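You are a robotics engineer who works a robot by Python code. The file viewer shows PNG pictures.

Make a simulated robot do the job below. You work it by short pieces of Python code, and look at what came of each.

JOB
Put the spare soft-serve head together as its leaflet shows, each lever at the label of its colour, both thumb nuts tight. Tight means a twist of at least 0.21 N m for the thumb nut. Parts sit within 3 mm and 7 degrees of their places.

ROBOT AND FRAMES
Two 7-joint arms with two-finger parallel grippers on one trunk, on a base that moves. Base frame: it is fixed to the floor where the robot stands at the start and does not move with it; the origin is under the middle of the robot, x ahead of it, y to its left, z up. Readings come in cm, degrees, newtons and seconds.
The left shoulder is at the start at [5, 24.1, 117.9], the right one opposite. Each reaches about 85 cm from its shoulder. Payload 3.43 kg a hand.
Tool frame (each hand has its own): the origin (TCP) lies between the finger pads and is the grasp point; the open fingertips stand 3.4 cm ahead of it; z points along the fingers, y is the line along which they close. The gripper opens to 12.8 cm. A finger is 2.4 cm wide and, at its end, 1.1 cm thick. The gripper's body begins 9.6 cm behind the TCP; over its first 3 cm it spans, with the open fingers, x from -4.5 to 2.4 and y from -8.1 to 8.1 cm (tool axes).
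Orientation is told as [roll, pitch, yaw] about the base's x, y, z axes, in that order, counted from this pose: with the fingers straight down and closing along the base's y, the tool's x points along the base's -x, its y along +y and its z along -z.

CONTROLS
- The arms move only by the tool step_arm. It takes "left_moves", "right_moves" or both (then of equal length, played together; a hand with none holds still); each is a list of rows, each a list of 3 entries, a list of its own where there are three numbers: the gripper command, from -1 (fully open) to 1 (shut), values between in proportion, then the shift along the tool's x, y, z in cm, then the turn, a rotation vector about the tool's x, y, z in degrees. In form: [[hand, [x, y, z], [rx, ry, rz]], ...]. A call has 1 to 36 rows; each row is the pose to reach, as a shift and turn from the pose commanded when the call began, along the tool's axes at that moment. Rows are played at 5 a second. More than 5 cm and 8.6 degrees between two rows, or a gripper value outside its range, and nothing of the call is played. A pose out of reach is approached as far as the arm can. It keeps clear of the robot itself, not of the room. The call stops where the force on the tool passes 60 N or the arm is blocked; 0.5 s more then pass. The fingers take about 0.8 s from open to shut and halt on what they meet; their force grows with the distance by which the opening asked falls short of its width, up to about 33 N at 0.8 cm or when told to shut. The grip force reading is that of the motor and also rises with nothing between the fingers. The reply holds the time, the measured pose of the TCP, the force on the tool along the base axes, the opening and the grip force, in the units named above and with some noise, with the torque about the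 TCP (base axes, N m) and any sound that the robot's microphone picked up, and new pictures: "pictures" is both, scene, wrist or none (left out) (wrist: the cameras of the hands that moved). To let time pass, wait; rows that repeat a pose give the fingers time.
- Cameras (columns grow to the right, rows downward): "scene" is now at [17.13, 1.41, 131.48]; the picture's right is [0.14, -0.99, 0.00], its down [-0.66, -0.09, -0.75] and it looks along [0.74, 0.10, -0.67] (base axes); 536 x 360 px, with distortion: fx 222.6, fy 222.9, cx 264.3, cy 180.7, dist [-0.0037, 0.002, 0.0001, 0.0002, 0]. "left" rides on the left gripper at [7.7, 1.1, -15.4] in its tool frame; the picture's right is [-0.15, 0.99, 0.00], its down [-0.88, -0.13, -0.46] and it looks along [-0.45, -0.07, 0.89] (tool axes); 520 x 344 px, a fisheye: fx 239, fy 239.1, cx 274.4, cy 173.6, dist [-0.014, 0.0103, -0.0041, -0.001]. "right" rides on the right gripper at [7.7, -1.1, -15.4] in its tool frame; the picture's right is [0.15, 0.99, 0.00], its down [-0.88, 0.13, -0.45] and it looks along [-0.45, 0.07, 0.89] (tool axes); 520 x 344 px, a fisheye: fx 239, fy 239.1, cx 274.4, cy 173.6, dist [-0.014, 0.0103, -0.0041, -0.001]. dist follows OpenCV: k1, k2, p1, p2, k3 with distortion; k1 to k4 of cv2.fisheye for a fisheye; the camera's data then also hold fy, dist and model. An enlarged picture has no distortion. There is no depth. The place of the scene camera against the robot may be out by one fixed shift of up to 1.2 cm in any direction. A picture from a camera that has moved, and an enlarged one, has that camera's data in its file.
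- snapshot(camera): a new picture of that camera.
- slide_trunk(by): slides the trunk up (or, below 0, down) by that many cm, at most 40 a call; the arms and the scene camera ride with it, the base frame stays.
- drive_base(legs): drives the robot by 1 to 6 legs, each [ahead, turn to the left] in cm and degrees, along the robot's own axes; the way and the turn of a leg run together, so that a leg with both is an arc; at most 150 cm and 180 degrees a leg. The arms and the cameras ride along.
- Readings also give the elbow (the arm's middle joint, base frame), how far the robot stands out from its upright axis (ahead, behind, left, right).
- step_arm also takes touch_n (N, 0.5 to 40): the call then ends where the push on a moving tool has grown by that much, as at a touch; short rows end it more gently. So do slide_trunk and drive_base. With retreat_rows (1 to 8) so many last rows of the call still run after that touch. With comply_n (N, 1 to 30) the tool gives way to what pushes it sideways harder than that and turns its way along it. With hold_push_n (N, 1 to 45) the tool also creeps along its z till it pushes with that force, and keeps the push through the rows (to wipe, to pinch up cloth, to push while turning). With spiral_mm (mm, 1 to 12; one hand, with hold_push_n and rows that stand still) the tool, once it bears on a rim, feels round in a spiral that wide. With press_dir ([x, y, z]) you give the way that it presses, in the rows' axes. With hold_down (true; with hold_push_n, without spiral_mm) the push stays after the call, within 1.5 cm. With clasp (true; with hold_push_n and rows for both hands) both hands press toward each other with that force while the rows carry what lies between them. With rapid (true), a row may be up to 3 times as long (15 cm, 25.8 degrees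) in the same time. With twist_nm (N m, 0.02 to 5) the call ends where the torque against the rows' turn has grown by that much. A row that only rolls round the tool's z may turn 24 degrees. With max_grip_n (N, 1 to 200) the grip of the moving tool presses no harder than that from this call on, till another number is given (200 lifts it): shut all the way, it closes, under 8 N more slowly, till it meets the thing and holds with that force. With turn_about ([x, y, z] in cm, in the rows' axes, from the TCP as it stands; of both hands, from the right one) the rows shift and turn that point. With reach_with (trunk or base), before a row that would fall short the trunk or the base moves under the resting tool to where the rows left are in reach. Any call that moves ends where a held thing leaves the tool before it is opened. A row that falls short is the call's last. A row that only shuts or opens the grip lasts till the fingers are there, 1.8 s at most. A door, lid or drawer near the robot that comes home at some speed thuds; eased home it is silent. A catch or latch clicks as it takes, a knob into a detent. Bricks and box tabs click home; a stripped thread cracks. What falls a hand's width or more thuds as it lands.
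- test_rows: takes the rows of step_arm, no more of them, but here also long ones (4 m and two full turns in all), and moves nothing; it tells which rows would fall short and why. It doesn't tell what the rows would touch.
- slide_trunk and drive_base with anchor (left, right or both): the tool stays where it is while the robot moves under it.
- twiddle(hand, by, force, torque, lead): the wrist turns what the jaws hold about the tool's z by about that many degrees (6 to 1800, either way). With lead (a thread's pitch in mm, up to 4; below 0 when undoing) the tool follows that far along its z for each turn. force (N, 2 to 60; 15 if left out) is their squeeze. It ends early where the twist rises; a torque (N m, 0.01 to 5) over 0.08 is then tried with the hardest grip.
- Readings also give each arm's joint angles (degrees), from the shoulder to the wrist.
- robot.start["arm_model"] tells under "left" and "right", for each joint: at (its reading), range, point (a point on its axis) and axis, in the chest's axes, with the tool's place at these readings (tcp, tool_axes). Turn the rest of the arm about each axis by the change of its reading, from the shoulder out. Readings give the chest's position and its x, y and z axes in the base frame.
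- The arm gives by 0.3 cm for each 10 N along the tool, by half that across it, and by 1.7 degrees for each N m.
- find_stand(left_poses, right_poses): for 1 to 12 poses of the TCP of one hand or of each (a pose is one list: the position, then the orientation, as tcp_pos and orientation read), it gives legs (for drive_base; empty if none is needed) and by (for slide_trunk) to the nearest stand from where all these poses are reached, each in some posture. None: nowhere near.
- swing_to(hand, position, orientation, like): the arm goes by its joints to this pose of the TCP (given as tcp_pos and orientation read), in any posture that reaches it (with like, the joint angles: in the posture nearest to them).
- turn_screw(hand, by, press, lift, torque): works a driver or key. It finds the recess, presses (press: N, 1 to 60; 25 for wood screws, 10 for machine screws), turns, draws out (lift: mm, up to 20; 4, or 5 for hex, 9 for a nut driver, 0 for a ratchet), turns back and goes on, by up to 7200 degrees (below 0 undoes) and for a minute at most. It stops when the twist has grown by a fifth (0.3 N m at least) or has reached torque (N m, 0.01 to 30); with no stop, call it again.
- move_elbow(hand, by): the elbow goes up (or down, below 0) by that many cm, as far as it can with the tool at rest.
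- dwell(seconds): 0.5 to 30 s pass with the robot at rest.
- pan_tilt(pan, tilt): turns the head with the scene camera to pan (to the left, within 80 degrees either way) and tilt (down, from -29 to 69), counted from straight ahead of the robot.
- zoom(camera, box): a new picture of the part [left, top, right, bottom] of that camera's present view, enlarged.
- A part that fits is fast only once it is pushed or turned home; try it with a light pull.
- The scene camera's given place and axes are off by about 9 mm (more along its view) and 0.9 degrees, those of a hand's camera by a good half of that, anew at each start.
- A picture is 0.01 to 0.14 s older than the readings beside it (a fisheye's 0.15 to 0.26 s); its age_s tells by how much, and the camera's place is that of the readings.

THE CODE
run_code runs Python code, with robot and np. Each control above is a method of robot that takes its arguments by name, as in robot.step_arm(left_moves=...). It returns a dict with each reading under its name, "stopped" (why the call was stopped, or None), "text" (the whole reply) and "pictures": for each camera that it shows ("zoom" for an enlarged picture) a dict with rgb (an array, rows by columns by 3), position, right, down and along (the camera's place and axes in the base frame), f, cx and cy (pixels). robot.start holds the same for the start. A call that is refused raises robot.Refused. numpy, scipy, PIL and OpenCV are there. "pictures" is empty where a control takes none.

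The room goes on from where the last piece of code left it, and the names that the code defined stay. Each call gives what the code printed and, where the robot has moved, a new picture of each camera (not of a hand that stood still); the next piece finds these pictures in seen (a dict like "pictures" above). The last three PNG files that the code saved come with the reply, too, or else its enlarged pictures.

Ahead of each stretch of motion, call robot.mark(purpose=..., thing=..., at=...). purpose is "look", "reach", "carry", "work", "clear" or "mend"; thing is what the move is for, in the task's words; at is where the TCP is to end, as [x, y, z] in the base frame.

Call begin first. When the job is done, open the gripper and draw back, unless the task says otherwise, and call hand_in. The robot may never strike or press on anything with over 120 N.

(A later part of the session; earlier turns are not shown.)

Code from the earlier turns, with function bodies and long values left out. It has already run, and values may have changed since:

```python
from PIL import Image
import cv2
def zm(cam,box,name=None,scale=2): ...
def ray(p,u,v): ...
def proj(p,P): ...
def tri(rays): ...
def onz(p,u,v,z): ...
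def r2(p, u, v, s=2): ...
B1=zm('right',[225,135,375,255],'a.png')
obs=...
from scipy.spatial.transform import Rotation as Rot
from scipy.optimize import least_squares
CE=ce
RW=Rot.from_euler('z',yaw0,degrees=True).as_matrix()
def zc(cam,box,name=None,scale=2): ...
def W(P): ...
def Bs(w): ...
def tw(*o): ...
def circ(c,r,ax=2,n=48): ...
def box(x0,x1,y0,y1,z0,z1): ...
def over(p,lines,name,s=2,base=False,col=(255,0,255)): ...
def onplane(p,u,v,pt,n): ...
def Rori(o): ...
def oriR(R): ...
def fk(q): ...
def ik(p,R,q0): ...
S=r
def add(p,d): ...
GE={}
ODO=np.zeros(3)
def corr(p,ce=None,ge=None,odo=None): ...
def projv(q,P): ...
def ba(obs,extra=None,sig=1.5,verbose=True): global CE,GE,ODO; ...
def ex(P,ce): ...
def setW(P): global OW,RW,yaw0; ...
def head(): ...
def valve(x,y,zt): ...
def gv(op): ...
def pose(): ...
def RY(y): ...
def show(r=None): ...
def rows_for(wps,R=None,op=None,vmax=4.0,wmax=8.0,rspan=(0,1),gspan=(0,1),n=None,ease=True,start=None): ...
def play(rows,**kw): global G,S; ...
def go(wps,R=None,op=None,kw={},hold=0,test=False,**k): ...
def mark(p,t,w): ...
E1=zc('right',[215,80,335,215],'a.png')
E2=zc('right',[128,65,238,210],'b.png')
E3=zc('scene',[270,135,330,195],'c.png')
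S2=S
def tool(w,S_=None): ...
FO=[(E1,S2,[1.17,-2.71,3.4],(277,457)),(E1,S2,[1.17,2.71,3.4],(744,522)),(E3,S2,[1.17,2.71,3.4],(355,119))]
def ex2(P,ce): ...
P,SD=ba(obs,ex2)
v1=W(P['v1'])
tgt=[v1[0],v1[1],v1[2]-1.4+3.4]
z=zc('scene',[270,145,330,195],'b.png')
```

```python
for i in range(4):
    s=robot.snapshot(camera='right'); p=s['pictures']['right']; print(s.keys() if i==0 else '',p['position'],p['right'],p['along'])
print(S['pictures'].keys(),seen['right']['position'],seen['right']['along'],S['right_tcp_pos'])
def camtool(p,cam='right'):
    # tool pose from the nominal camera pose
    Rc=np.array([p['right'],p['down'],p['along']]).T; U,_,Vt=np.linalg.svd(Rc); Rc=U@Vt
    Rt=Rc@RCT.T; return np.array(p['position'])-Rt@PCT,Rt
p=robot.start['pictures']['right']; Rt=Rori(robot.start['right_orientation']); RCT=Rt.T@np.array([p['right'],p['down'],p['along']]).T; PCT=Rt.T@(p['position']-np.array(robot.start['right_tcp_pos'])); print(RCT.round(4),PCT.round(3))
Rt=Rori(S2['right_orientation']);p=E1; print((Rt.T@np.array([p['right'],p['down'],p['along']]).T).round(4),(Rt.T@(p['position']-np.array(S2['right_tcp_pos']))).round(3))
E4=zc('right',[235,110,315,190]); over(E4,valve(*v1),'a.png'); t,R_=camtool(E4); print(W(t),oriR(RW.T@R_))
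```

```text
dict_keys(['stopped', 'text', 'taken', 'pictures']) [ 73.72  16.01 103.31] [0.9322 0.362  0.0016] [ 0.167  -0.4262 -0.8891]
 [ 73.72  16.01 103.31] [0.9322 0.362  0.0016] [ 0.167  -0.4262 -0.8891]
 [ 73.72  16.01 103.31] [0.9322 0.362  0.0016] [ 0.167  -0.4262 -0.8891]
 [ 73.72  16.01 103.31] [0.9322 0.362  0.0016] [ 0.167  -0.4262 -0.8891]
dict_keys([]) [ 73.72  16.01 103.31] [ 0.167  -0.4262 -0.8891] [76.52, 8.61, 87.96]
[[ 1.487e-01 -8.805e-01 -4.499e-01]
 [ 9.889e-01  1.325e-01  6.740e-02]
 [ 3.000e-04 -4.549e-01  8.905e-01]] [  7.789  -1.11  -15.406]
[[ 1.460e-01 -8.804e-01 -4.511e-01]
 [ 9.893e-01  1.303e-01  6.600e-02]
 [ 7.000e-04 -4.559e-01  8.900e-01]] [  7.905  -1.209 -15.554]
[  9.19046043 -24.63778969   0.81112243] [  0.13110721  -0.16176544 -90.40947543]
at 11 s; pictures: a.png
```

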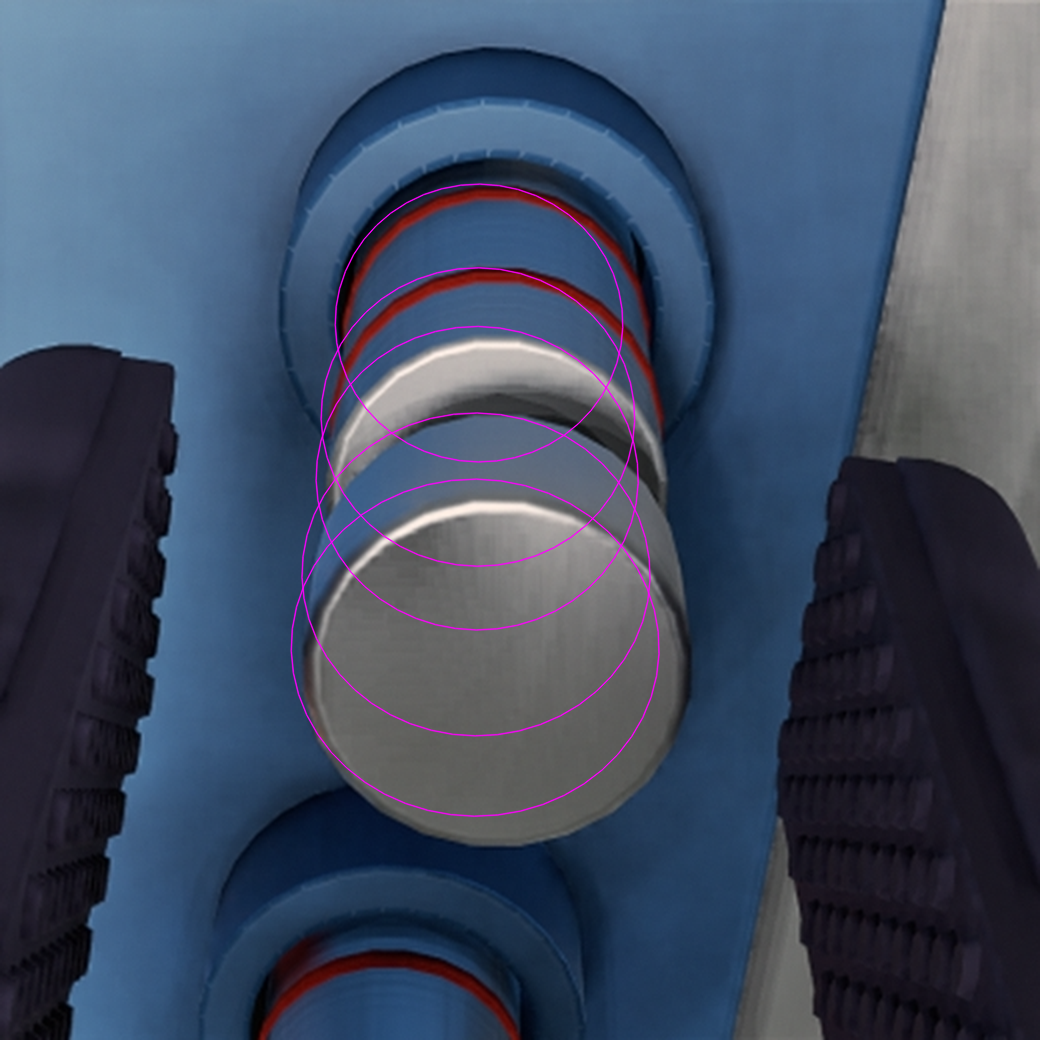

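```python
E4['g']='r3'; S3=S
add(E4,dict(v1=(497,673)))
FO+=[(E4,S3,[1.17,-2.26,3.4],(173,365)),(E4,S3,[1.17,2.26,3.4],(845,458))]
# nominal mount: mean over readings
L_=[(robot.start['pictures']['right'],robot.start),(E1,S2),(E4,S3)]
print([ (Rori(s['right_orientation']).T@(p['position']-np.array(s['right_tcp_pos']))).round(2) for p,s in L_])
PCT=np.array([7.73,-1.12,-15.43])
RCT=Rot.from_matrix([Rori(s['right_orientation']).T@np.array([p['right'],p['down'],p['along']]).T for p,s in L_]).mean().as_matrix(); print(RCT.round(4))
def intool(p):
    q=dict(p); q['position']=PCT+RCT@CE['right'][:3]; q['right'],q['down'],q['along']=(RCT@Rot.from_rotvec(np.radians(CE['right'][3:])).as_matrix()).T; return q
def tz(p,u,v,z):
    o,d=r2(intool(p),u,v); return o+d*(z-o[2])/d[2]
for p,uv in ((E1,(277,457)),(E1,(744,522)),(E4,(173,365)),(E4,(845,458)),(B1,(831,223)),(B1,(782,381)),(E1,(706,700)),(E4,(779,745))): print(tz(p,*uv,3.4).round(2))
for z in (1.8,2.0,2.2):
    a=[tz(E4,u,v,z) for u,v in ((304,665),(691,675),(497,500),(502,847))]; print(z,((a[0]+a[1])/2).round(2),((a[2]+a[3])/2).round(2),np.linalg.norm(a[0]-a[1]).round(2),np.linalg.norm(a[2]-a[3]).round(2))
```

```text
[array([  7.79,  -1.11, -15.41]), array([  7.91,  -1.21, -15.55]), array([  7.84,  -1.06, -15.35])]
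[[ 1.471e-01 -8.802e-01 -4.512e-01]
 [ 9.891e-01  1.310e-01  6.680e-02]
 [ 4.000e-04 -4.561e-01  8.899e-01]]
[ 1.   -2.58  3.4 ]
[1.01 2.74 3.4 ]
[ 0.99 -2.1   3.4 ]
[1.  2.3 3.4]
[1.01 6.76 3.4 ]
[-1.36  6.79  3.4 ]
[-1.27  2.76  3.4 ]
[-1.11  2.26  3.4 ]
1.8 [-0.12  0.17  1.8 ] [-0.18  0.19  1.8 ] 2.39 2.35
2.0 [-0.21  0.18  2.  ] [-0.27  0.2   2.  ] 2.42 2.38
2.2 [-0.3  0.2  2.2] [-0.36  0.22  2.2 ] 2.45 2.41
at 11 s; pictures: none, as the robot has not moved
```

```python
PCT=PCT+[.16,-.085,0]
mark('reach','first valve',tgt)
play([[gv(3.0),[-.08,.1,0],[0,0,0]],[1,[-.08,.1,0],[0,0,0]],[1,[-.08,.1,0],[0,0,0]],[1,[-.08,.1,0],[0,0,0]]])
E5=zc('right',[235,110,315,190],'a.png')
```

```text
t 12.4 W [  9.34 -24.64   0.76] ori [  0.1    0.   -90.28] F [ 0.  -0.4 -0.2] T [-0.04 -0.05 -0.01] open 2.26 grip 32.9 q [101.2, 51.6, -117.7, 91.3, -83.3, 71.1, -30.2] stop: None
   > right joints allow a turn about the tool's z of: [200.0, -140.0]
at 12 s; pictures: scene, right, a.png
```

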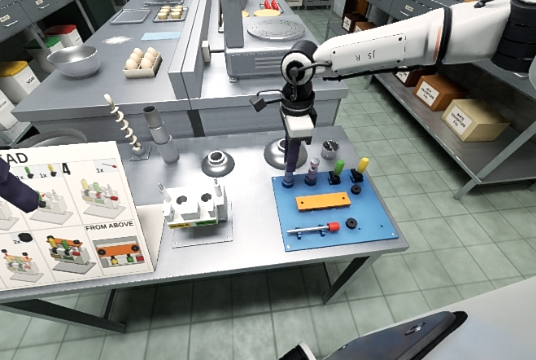

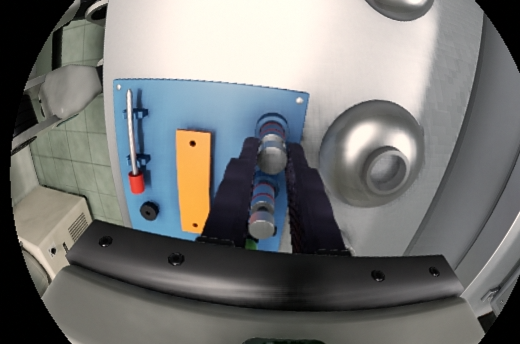

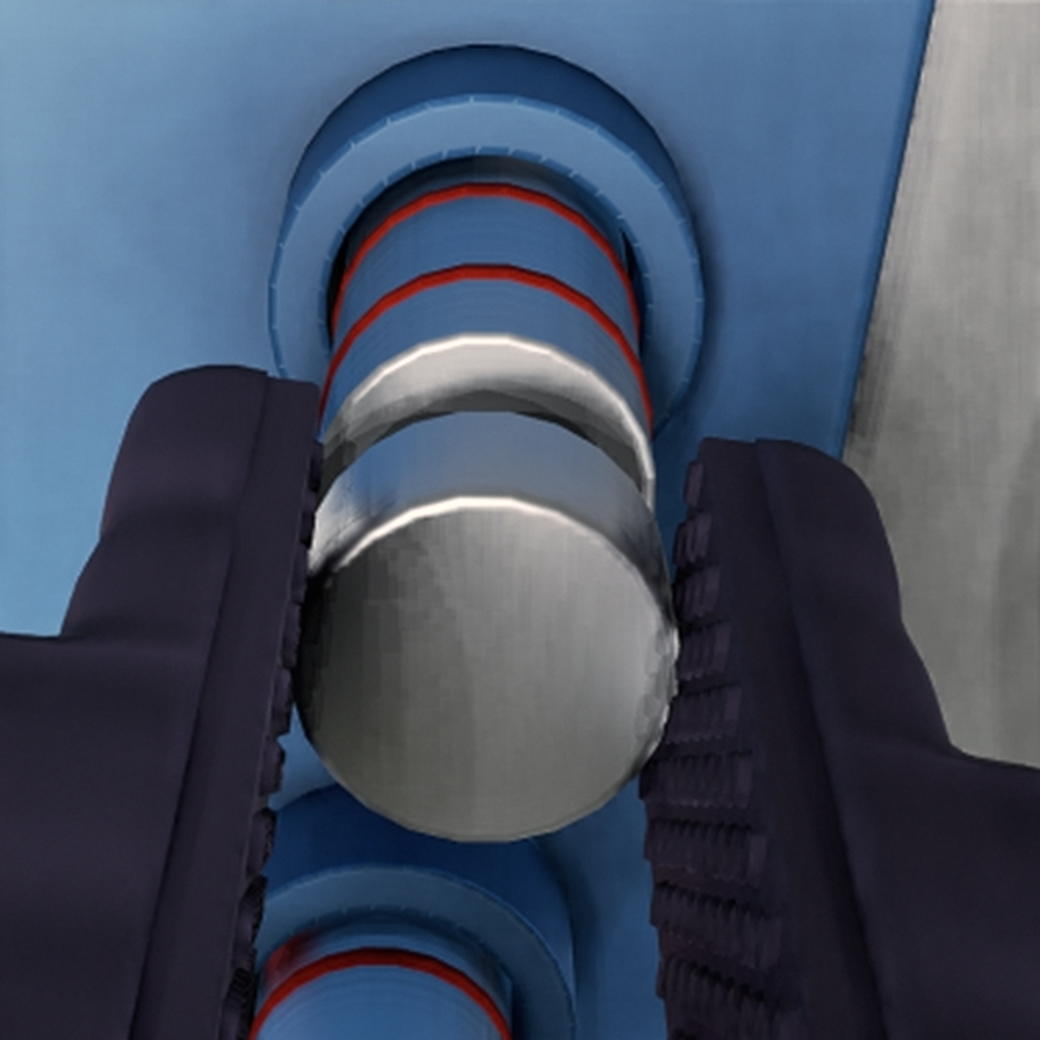

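```python
c=W(pose()[0]); bL=W(P['boreL']); bR=W(P['boreR'])
tgt=[bL[0],bL[1],12.0]
mark('carry','first valve',tgt)
go([c+[0,0,3.2],[7,-18,13.5],[2.3,-5.5,18],[bL[0],bL[1],15],tgt],RY(-90),vmax=4.0)
E6=zc('right',[215,70,335,190],'a.png'); E6['g']='r4'; S4=S
E7=zc('scene',[150,160,246,235],'b.png'); E7['g']='s4'
over(E6,head(),'a.png')
```

```text
t 14.6 W [  5.26 -13.26  16.36] ori [  0.1    0.2  -90.28] F [0.3 0.1 0.8] T [ 0.05  0.02 -0.01] open 0.0 grip 26.0 q [114.1, 36.5, -108.4, 89.4, -70.9, 86.9, -17.9] stop: stopped in row 9 (right hand): the held thing left the tool; the commanded pose is now the measured one
   > right joints allow a turn about the tool's z of: [200.0, -150.0]
   > heard: thud
   > stopped in row 9 (right hand): the held thing left the tool; the commanded pose is now the measured one
at 15 s; pictures: scene, right, b.png, a.png
```

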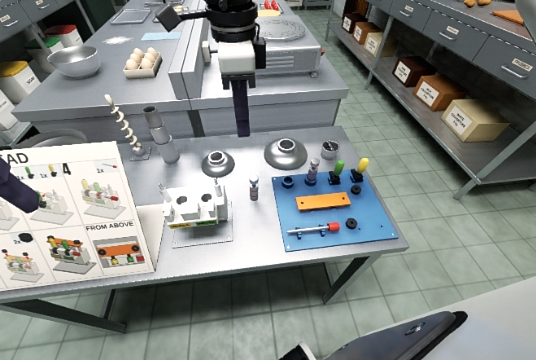

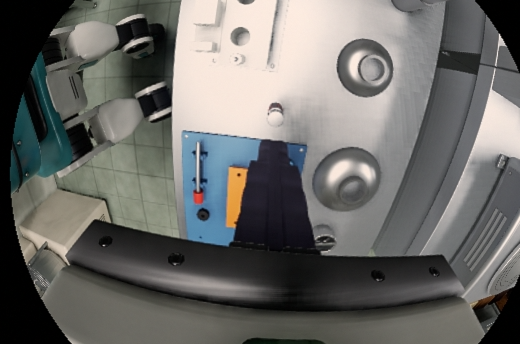

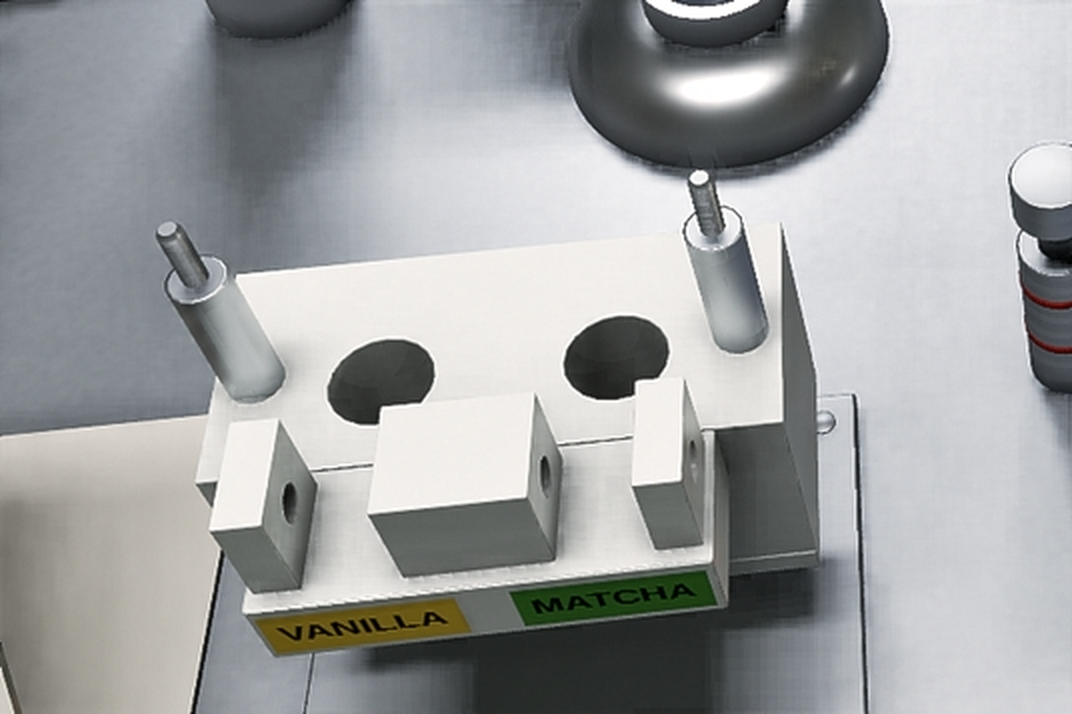

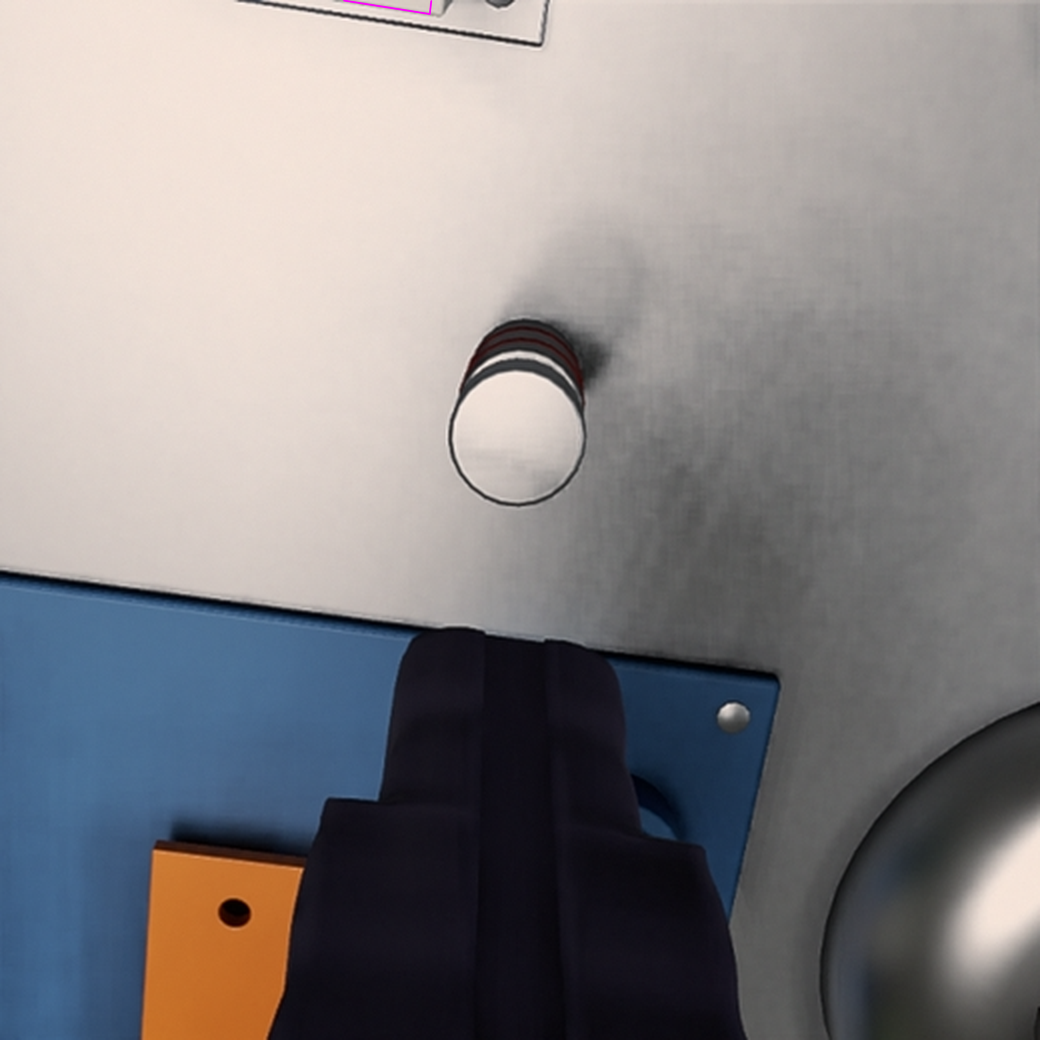

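```python
E8=zc('scene',[225,165,285,210],'a.png'); E8['g']='s4'
E9=zc('right',[180,0,300,130],'b.png'); E9['g']='r4'
print(tw((E6,518,438),(E7,1054,181)))
for k in ('tBL','barL'): print(k,((proj(corr(E6),P[k])+.5)*2-.5).round(0))
for k in ('studR','shR','boreR','bsFR','bsBR','bodyFR','bodyBR'): print(k,((proj(corr(E9),P[k])+.5)*2-.5).round(0))
print(tz(E6,515,636,3.4))
```

```text
(array([  5.75, -13.74,  -2.49]), [0.25, 0.25])
tBL [724. 718.]
barL [226. 913.]
studR [523. 575.]
shR [540. 576.]
boreR [560. 404.]
bsFR [407. 578.]
bsBR [769. 637.]
bodyFR [432. 610.]
bodyBR [725. 656.]
[1.19473899 0.01490854 3.4       ]
at 16 s; pictures: a.png, b.png
```

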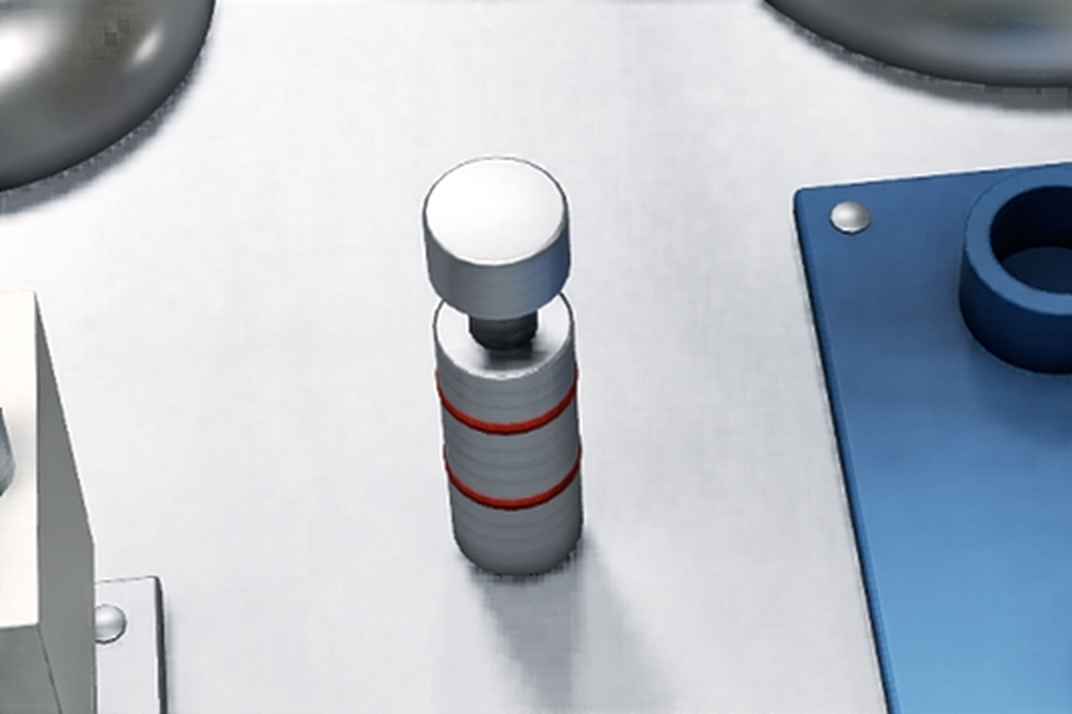

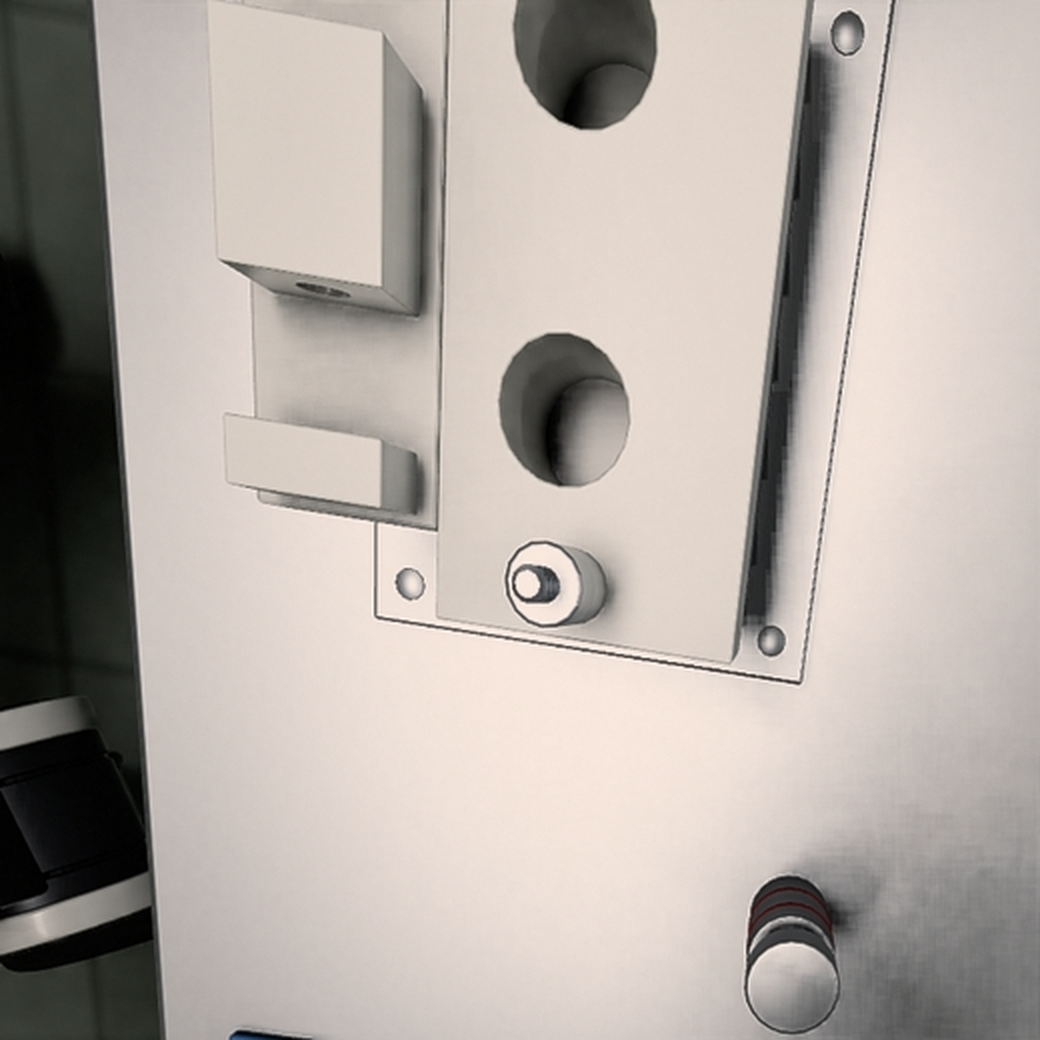

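```python
E6=zc('right',[215,70,335,190],'a.png'); E6['g']='r4'
E8b=zc('scene',[225,165,285,210],'b.png'); E8b['g']='s4'
print(E6['position'],E9['position'])
add(E9,dict(studR=(527,582),shR=(545,584),boreR=(565,410),bsFR=(410,583),bsBR=(771,640),bodyFR=(436,616),bodyBR=(730,662),rFRt=(226,484),rFLt=(225,414),rBRt=(381,509),rBLt=(381,440),midFRt=(218,260),midBRt=(382,287),midBLt=(382,31)))
print(tw((E9,792,987),(E8,496,211)))
```

```text
[ 67.16  26.33 118.87] [ 67.16  26.33 118.87]
(array([  5.92, -14.16,  -2.27]), [0.07, 0.07])
at 16 s; pictures: a.png, b.png
```

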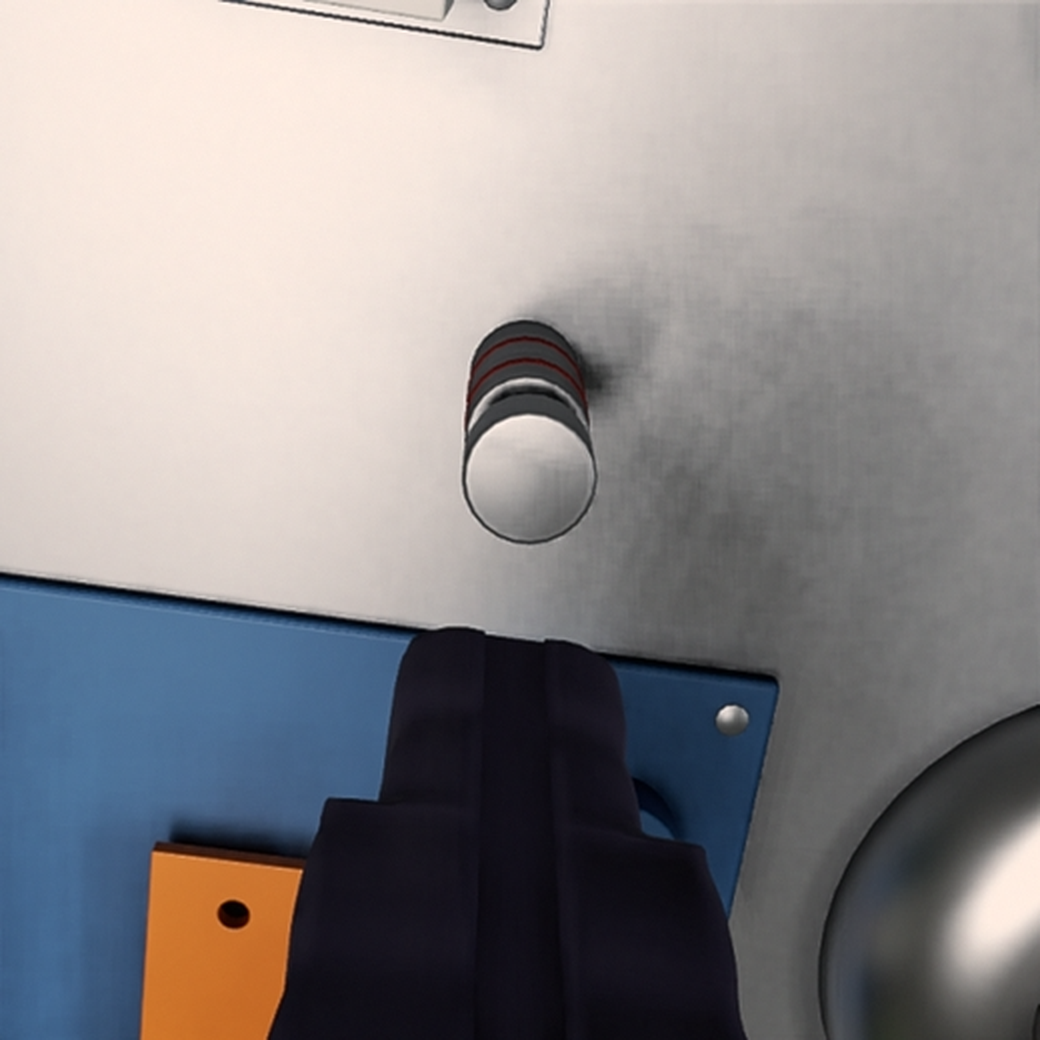

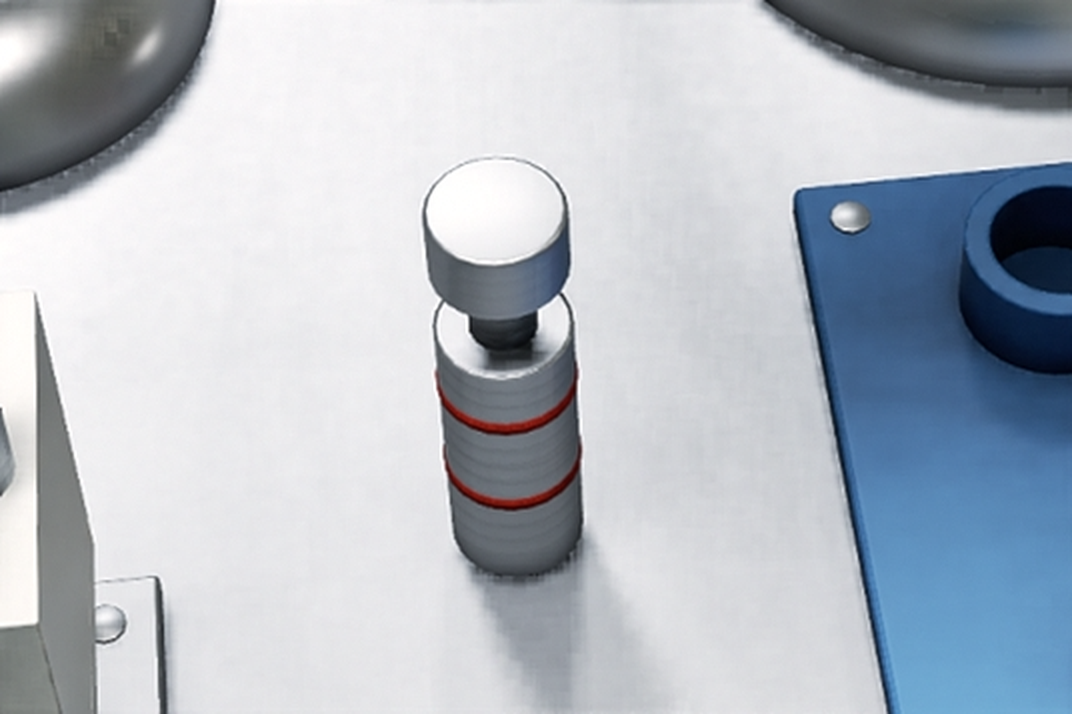

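```python
import inspect
add(E6,dict(v1b=(530,478),tBL=(732,720),barL=(233,914)))
add(E8b,dict(v1b=(496,211),tBL=(851,217)))
E7['g']='s4'
add(E7,dict(studR=(700,177),studL=(168,229),boreR=(617,357),boreL=(381,381),midFRt=(532,497),midFLt=(368,514),rFRt=(683,482),bodyFR=(783,423)))
def ba(obs,extra=None,sig=1.5,verbose=True):
    global CE,GE,ODO
    keys=[k for k in obs if len(obs[k])>1]; P0=np.array([tri([r2(corr(o[0]),*o[1:]) for o in obs[k]])[0] for k in keys])
    cams=['scene','left','right']; pics={}
    for i,k in enumerate(keys):
        for p,u,v in obs[k]: e=pics.setdefault(id(p),[p,[],[]]); e[1].append(i); e[2].append((u,v))
    gs=sorted({e[0]['g'] for e in pics.values()}); n=21+6*len(gs)
    def un(x): return {c:x[6*i:6*i+6] for i,c in enumerate(cams)},{g:x[21+6*i:27+6*i] for i,g in enumerate(gs)},x[18:21],x[n:].reshape(-1,3)
    def f(x):
        ce,ge,odo,P=un(x); res=[]
        for p,ii,uv in pics.values(): res.append((((projv(corr(p,ce,ge,odo),P[ii])+.5)*2-.5-np.array(uv))/sig).ravel())
        res+=[ce['scene']/[.7,.7,.9,.55,.55,.55],ce['left']/[.3,.3,.4,.3,.3,.3],ce['right']/[.3,.3,.4,.3,.3,.3],odo/[.4,.4,.3]]
        for g in gs: res.append(ge[g]/([.15,.15,.15,.15,.15,.15] if g[0]=='s' else [.08,.08,.08,.1,.1,.1]))
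        if extra: res.append(np.array(extra(dict(zip(keys,P)),ce,ge)))
        return np.concatenate(res)
    x0=np.r_[np.concatenate([CE[c] for c in cams]),ODO,np.concatenate([GE.get(g,np.zeros(6)) for g in gs]),P0.ravel()]
    s=least_squares(f,x0,loss='soft_l1',f_scale=2,max_nfev=30)
    CE,GE,ODO,P=un(s.x); C=np.linalg.inv(s.jac.T@s.jac); sd=np.sqrt(np.diag(C))
    if verbose:
        print({k:v.round(2) for k,v in CE.items()},'sd right',sd[12:18].round(2),'odo',ODO.round(2),'rms',np.sqrt(np.mean(s.fun**2)).round(2))
        print({k:v.round(2).tolist() for k,v in GE.items()})
        for p,ii,uv in pics.values():
            e=(projv(corr(p),P[ii])+.5)*2-.5-np.array(uv)
            for i,ee in zip(ii,e):
                if np.linalg.norm(ee)>4.5: print('outlier',keys[i],p['g'],ee.round(1))
    return dict(zip(keys,P)),dict(zip(keys,sd[n:].reshape(-1,3)))
FO=[(E1,S2,[1.17,-2.66,3.4],(277,457)),(E1,S2,[1.17,2.66,3.4],(744,522)),(E3,S2,[1.17,2.66,3.4],(355,119)),(E4,S3,[1.17,-2.2,3.4],(173,365)),(E4,S3,[1.17,2.2,3.4],(845,458)),(E6,S4,[1.17,0,3.4],(515,636))]
def ex2(P,ce,ge):
    r=ex(P,ce)
    for p,S_,w,uv in FO:
        o,d=r2(corr(p,ce,ge),*uv); X=tool(w,S_); r+=list(np.cross(X-o,d)/.1)
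    return r
P,SD=ba(obs,ex2); setW(P)
for k in ('v1','v1b','v2','green','yellow','boreL','boreR','shL','tFL'): print(k,W(P[k]).round(2),SD[k].round(2))
```

```text
{'scene': array([-0.04, -0.05,  1.07, -0.26, -0.46,  0.04]), 'left': array([ 0.15, -0.54, -0.01,  0.3 , -0.14,  0.44]), 'right': array([ 0.08,  0.14,  0.55, -0.06,  0.18,  0.25])} sd right [0.06 0.07 0.13 0.08 0.1  0.14] odo [-0.16 -0.25  0.05] rms 0.56
{'l0': [-0.01, 0.0, 0.01, 0.02, -0.04, 0.06], 'l1': [0.02, -0.03, -0.01, 0.02, 0.02, -0.02], 'r0': [0.02, 0.04, -0.01, 0.02, 0.06, -0.01], 'r1': [-0.02, 0.01, 0.02, -0.01, -0.01, -0.02], 'r2': [0.04, 0.06, -0.0, -0.07, 0.03, 0.0], 'r3': [-0.05, -0.05, -0.01, 0.02, -0.02, -0.0], 'r4': [0.02, -0.05, 0.02, 0.03, -0.03, 0.06], 's0': [0.0, 0.1, -0.12, 0.04, -0.09, 0.02], 's1': [0.05, -0.08, 0.06, -0.07, -0.02, -0.01], 's2': [-0.0, 0.0, -0.0, 0.01, 0.02, 0.02], 's4': [-0.05, -0.02, 0.09, 0.0, 0.05, -0.03]}
outlier rFRt s0 [ 5.3 -0.2]
yaw0 12.956126468896766 OW [62.11165898 30.48797618 87.00645738]
v1 [  9.24 -24.69  -1.28] [0.05 0.05 0.14]
v1b [  5.82 -14.07  -2.07] [0.06 0.05 0.15]
v2 [  9.25 -31.75  -1.29] [0.06 0.07 0.14]
green [  8.18 -38.74  -1.6 ] [0.09 0.09 0.15]
yellow [  8.18 -45.77  -1.64] [0.12 0.11 0.15]
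boreL [-0.41  2.83  0.  ] [0.07 0.08 0.14]
boreR [-0.41 -2.81 -0.  ] [0.06 0.06 0.14]
shL [-0.01  5.84  4.04] [0.08 0.09 0.13]
tFL [-10.39 -21.16 -10.24] [0.06 0.07 0.15]
at 16 s; pictures: none, as the robot has not moved
```

```python
vb=W(P['v1b']); tgt=[vb[0],vb[1],vb[2]-4.2+3.4]
mark('mend','first valve',tgt)
go([[vb[0],vb[1],5],tgt],RY(-90),4.2,vmax=3.0,gspan=(0,.15))
E10=zc('right',[230,115,320,205],'a.png')
def disc(p,pts,r):
    # centre in the tool frame of a level disc of radius r from rim pixels
    f=lambda x:[np.hypot(*(tz(p,u,v,x[2])[:2]-x[:2]))-r for u,v in pts]
    s=least_squares(f,[0,0,1.]); return s.x.round(2),np.round(s.fun,2)
def overt(p,lines,name,s=2,col=(0,255,0),extra=[]):
    q=intool(p); im=np.array(Image.fromarray(p['rgb']).resize((p['rgb'].shape[1]*s,p['rgb'].shape[0]*s),Image.LANCZOS))
    for LL,qq,cc in ((lines,q,col),([[Bs(w) for w in L] for L in extra],corr(p),(255,0,255))):
        for L in LL:
            pts=np.array([(proj(qq,w)+.5)*s-.5 for w in L]); cv2.polylines(im,[np.round(pts*16).astype(np.int32)],False,cc,1,cv2.LINE_AA,4)
    Image.fromarray(im).save(name)
def valve_t(x,y,z): return [circ([x,y,z+d],r) for d,r in ((0,1.2),(1.3,1.2),(3.0,1.2),(4.4,1.22),(6.6,1.22),(8.85,1.15))]
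overt(E10,valve_t(0,0,-.8),'a.png')
```

```text
t 18.4 W [  5.68 -13.97  -3.11] ori [ -0.1   -0.5  -90.26] F [ 0.5 -0.5  0.6] T [-0.   -0.02 -0.01] open 4.18 grip 0.1 q [95.4, 35.0, -117.7, 88.0, -84.2, 66.0, -16.6] stop: None
   > right joints allow a turn about the tool's z of: [190.0, -150.0]
at 18 s; pictures: scene, right, a.png
```

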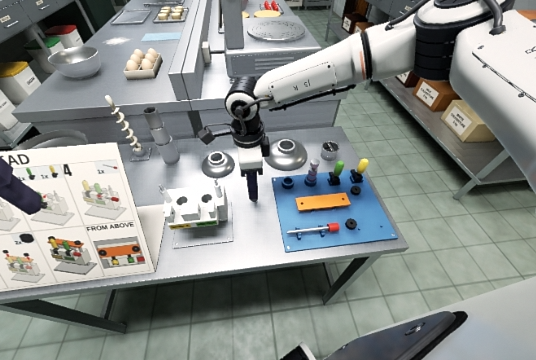

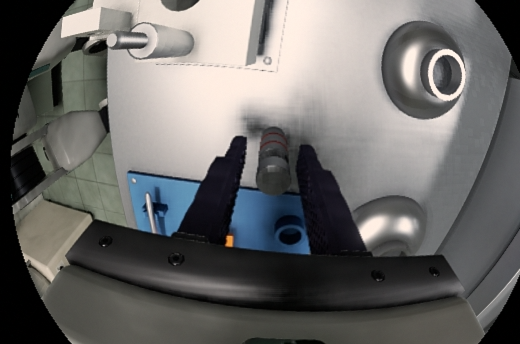

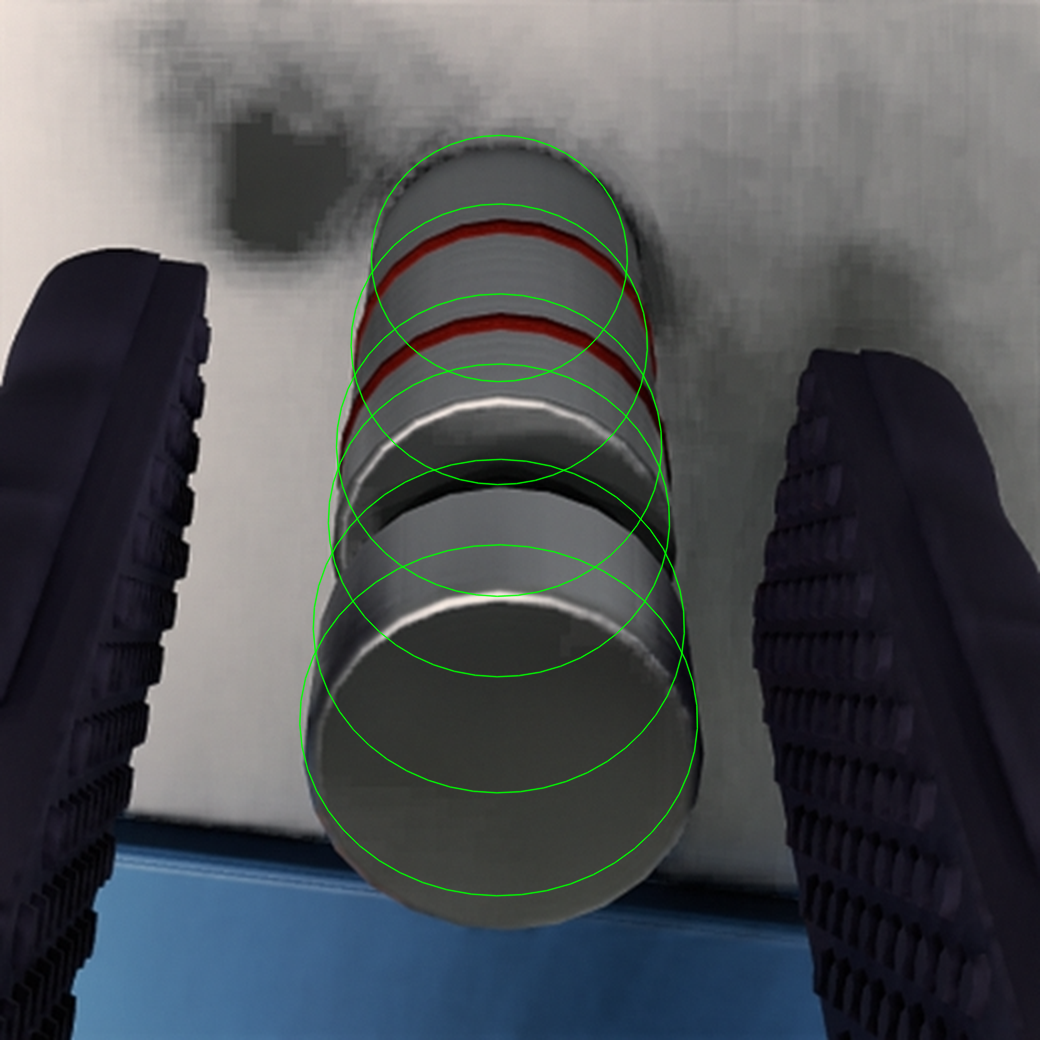

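```python
CT_R=RCT@Rot.from_rotvec(np.radians(CE['right'][3:])).as_matrix(); CT_P=PCT+RCT@CE['right'][:3]
def intool(p):
    q=dict(p); q['position']=CT_P; q['right'],q['down'],q['along']=CT_R.T; return q
a=np.array([tz(p,*uv,3.4) for p,uv in ((E1,(277,457)),(E1,(744,522)),(E4,(173,365)),(E4,(845,458)),(E6,(515,636)),(E6,(515,636)),(E10,(206,265)),(E10,(814,349)))]); print(a.round(2))
CT_P=CT_P+[1.17-a[:,0].mean(),-a[:,1].mean(),0]; print(CT_P)
d,e=disc(E10,[(306,760),(702,770),(500,592),(505,930),(350,650),(660,655)],1.2); print(d,e)
p0,Rs=pose(); rv=np.degrees(Rot.from_matrix(Rs.T@RY(-90)).as_rotvec()); print(rv)
mark('mend','first valve',tgt)
sh=[float(d[0]),float(d[1]),0]
play([[gv(3.2),sh,rv.tolist()],[gv(2.6),sh,rv.tolist()],[1,sh,rv.tolist()],[1,sh,rv.tolist()],[1,sh,rv.tolist()]])
E11=zc('right',[230,115,320,205]); overt(E11,valve_t(0,0,d[2]),'a.png')
play([[1,[0,0,-z],[0,0,0]] for z in (.6,1.6,2.6,3.2)])
E12=zc('right',[230,115,320,205]); overt(E12,valve_t(0,0,d[2]),'b.png')
```

```text
[[ 1.19 -2.73  3.4 ]
 [ 1.19  2.55  3.4 ]
 [ 1.18 -2.25  3.4 ]
 [ 1.17  2.12  3.4 ]
 [ 1.22 -0.06  3.4 ]
 [ 1.22 -0.06  3.4 ]
 [ 1.19 -2.29  3.4 ]
 [ 1.18  2.15  3.4 ]]
[  7.50969575  -1.00006099 -15.00407537]
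[-0.33  0.15 -0.73] [ 0.01  0.01 -0.03 -0.01  0.01  0.  ]
[-0.10111676  0.49977553 -0.25656111]
t 19.7 W [  5.96 -14.37  -2.96] ori [  0.1    0.1  -89.66] F [ 0.2 -0.   0.5] T [0.   0.05 0.01] open 2.31 grip 32.6 q [95.5, 36.1, -117.7, 88.5, -84.5, 65.5, -17.5] stop: None
   > right joints allow a turn about the tool's z of: [190.0, -150.0]
t 20.9 W [  6.   -14.27   0.31] ori [  0.1    0.1  -89.66] F [ 0.8  0.2 -0.1] T [-0.01 -0.01 -0.01] open 2.31 grip 33.5 q [98.7, 37.3, -116.1, 90.2, -82.7, 69.1, -17.7] stop: None
   > right joints allow a turn about the tool's z of: [190.0, -150.0]
at 21 s; pictures: scene, right, a.png, b.png
```

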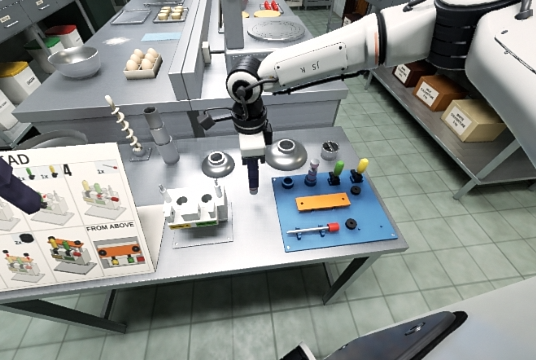

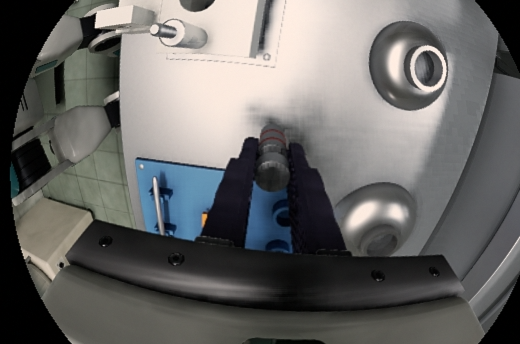

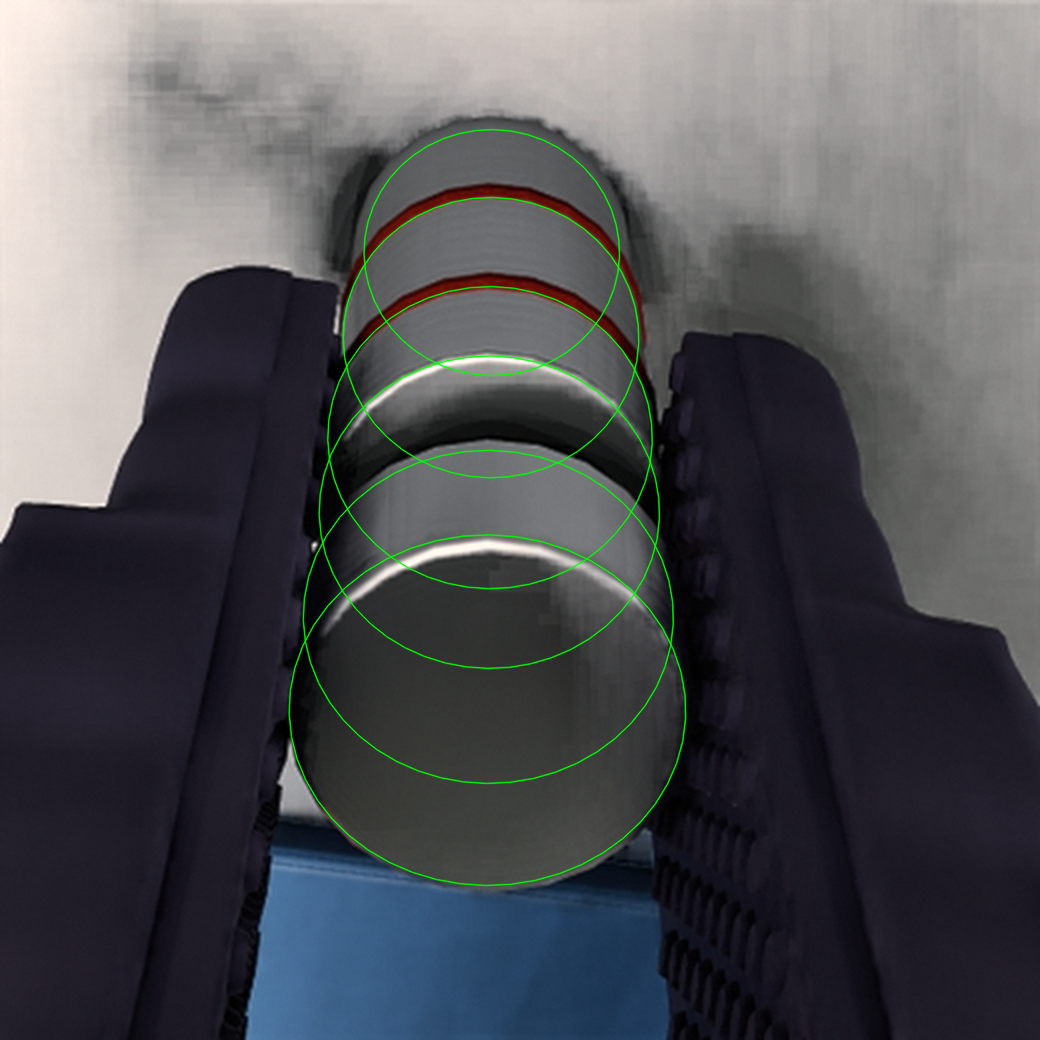

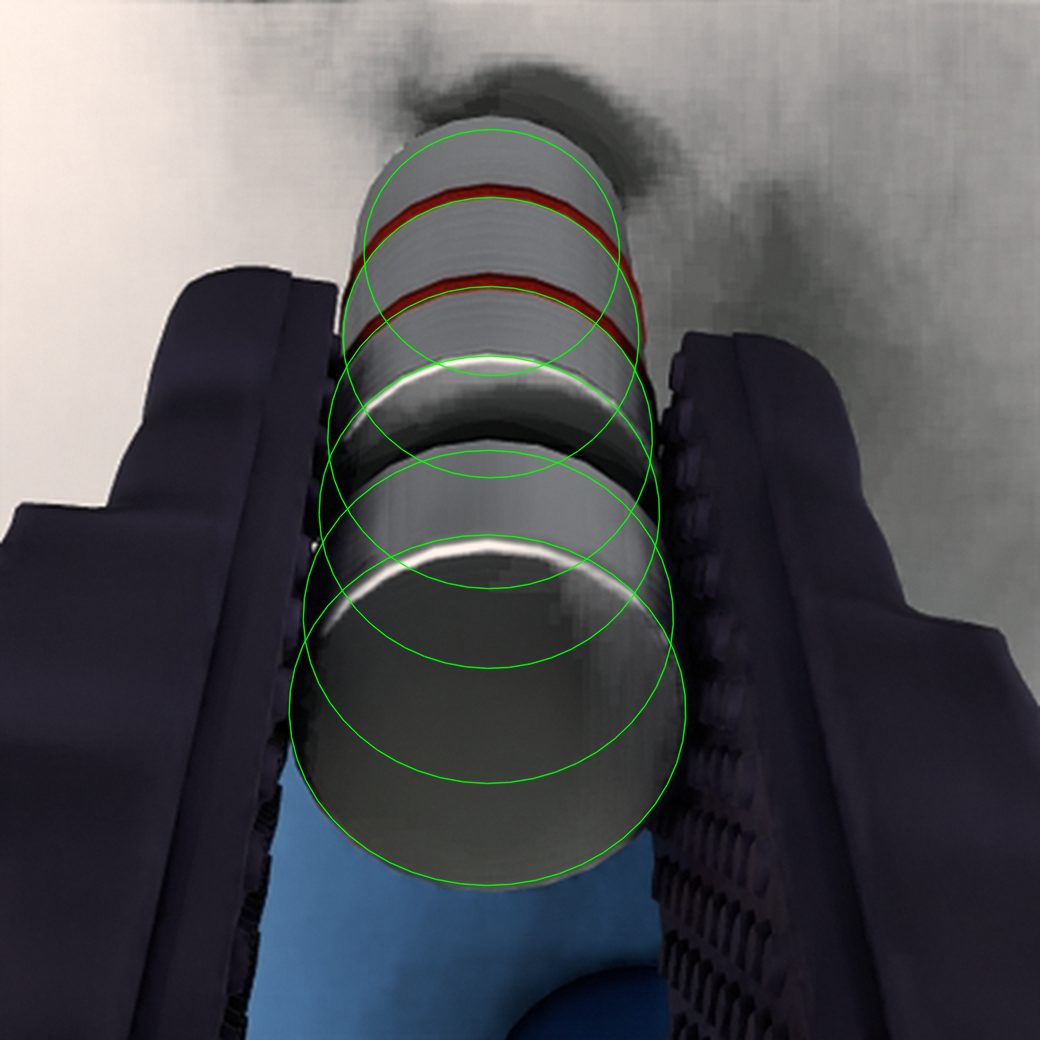

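```python
c=W(pose()[0]); bL=W(P['boreL']); bR=W(P['boreR'])
tgt=[bL[0],bL[1],9.15]
mark('carry','first valve',tgt)
go([[5.5,-13.2,8],[2.3,-5.5,15.2],[bL[0],bL[1],12.2],tgt],RY(-90),vmax=3.2)
E13=zc('right',[215,70,335,190]); E13['g']='r5'; S5=S
E14=zc('scene',[150,160,246,235],'b.png'); E14['g']='s5'
overt(E13,valve_t(0,0,-.73)[-3:],'a.png',extra=head())
```

```text
t 24.1 W [-0.48  2.79  9.11] ori [  0.     0.   -90.06] F [-0.7 -0.2 -0.2] T [ 0.02 -0.   -0.02] open 2.31 grip 32.9 q [104.6, 10.1, -108.8, 75.3, -71.7, 78.6, -6.2] stop: None
   > right joints allow a turn about the tool's z of: [190.0, -160.0]
at 24 s; pictures: scene, right, b.png, a.png
```

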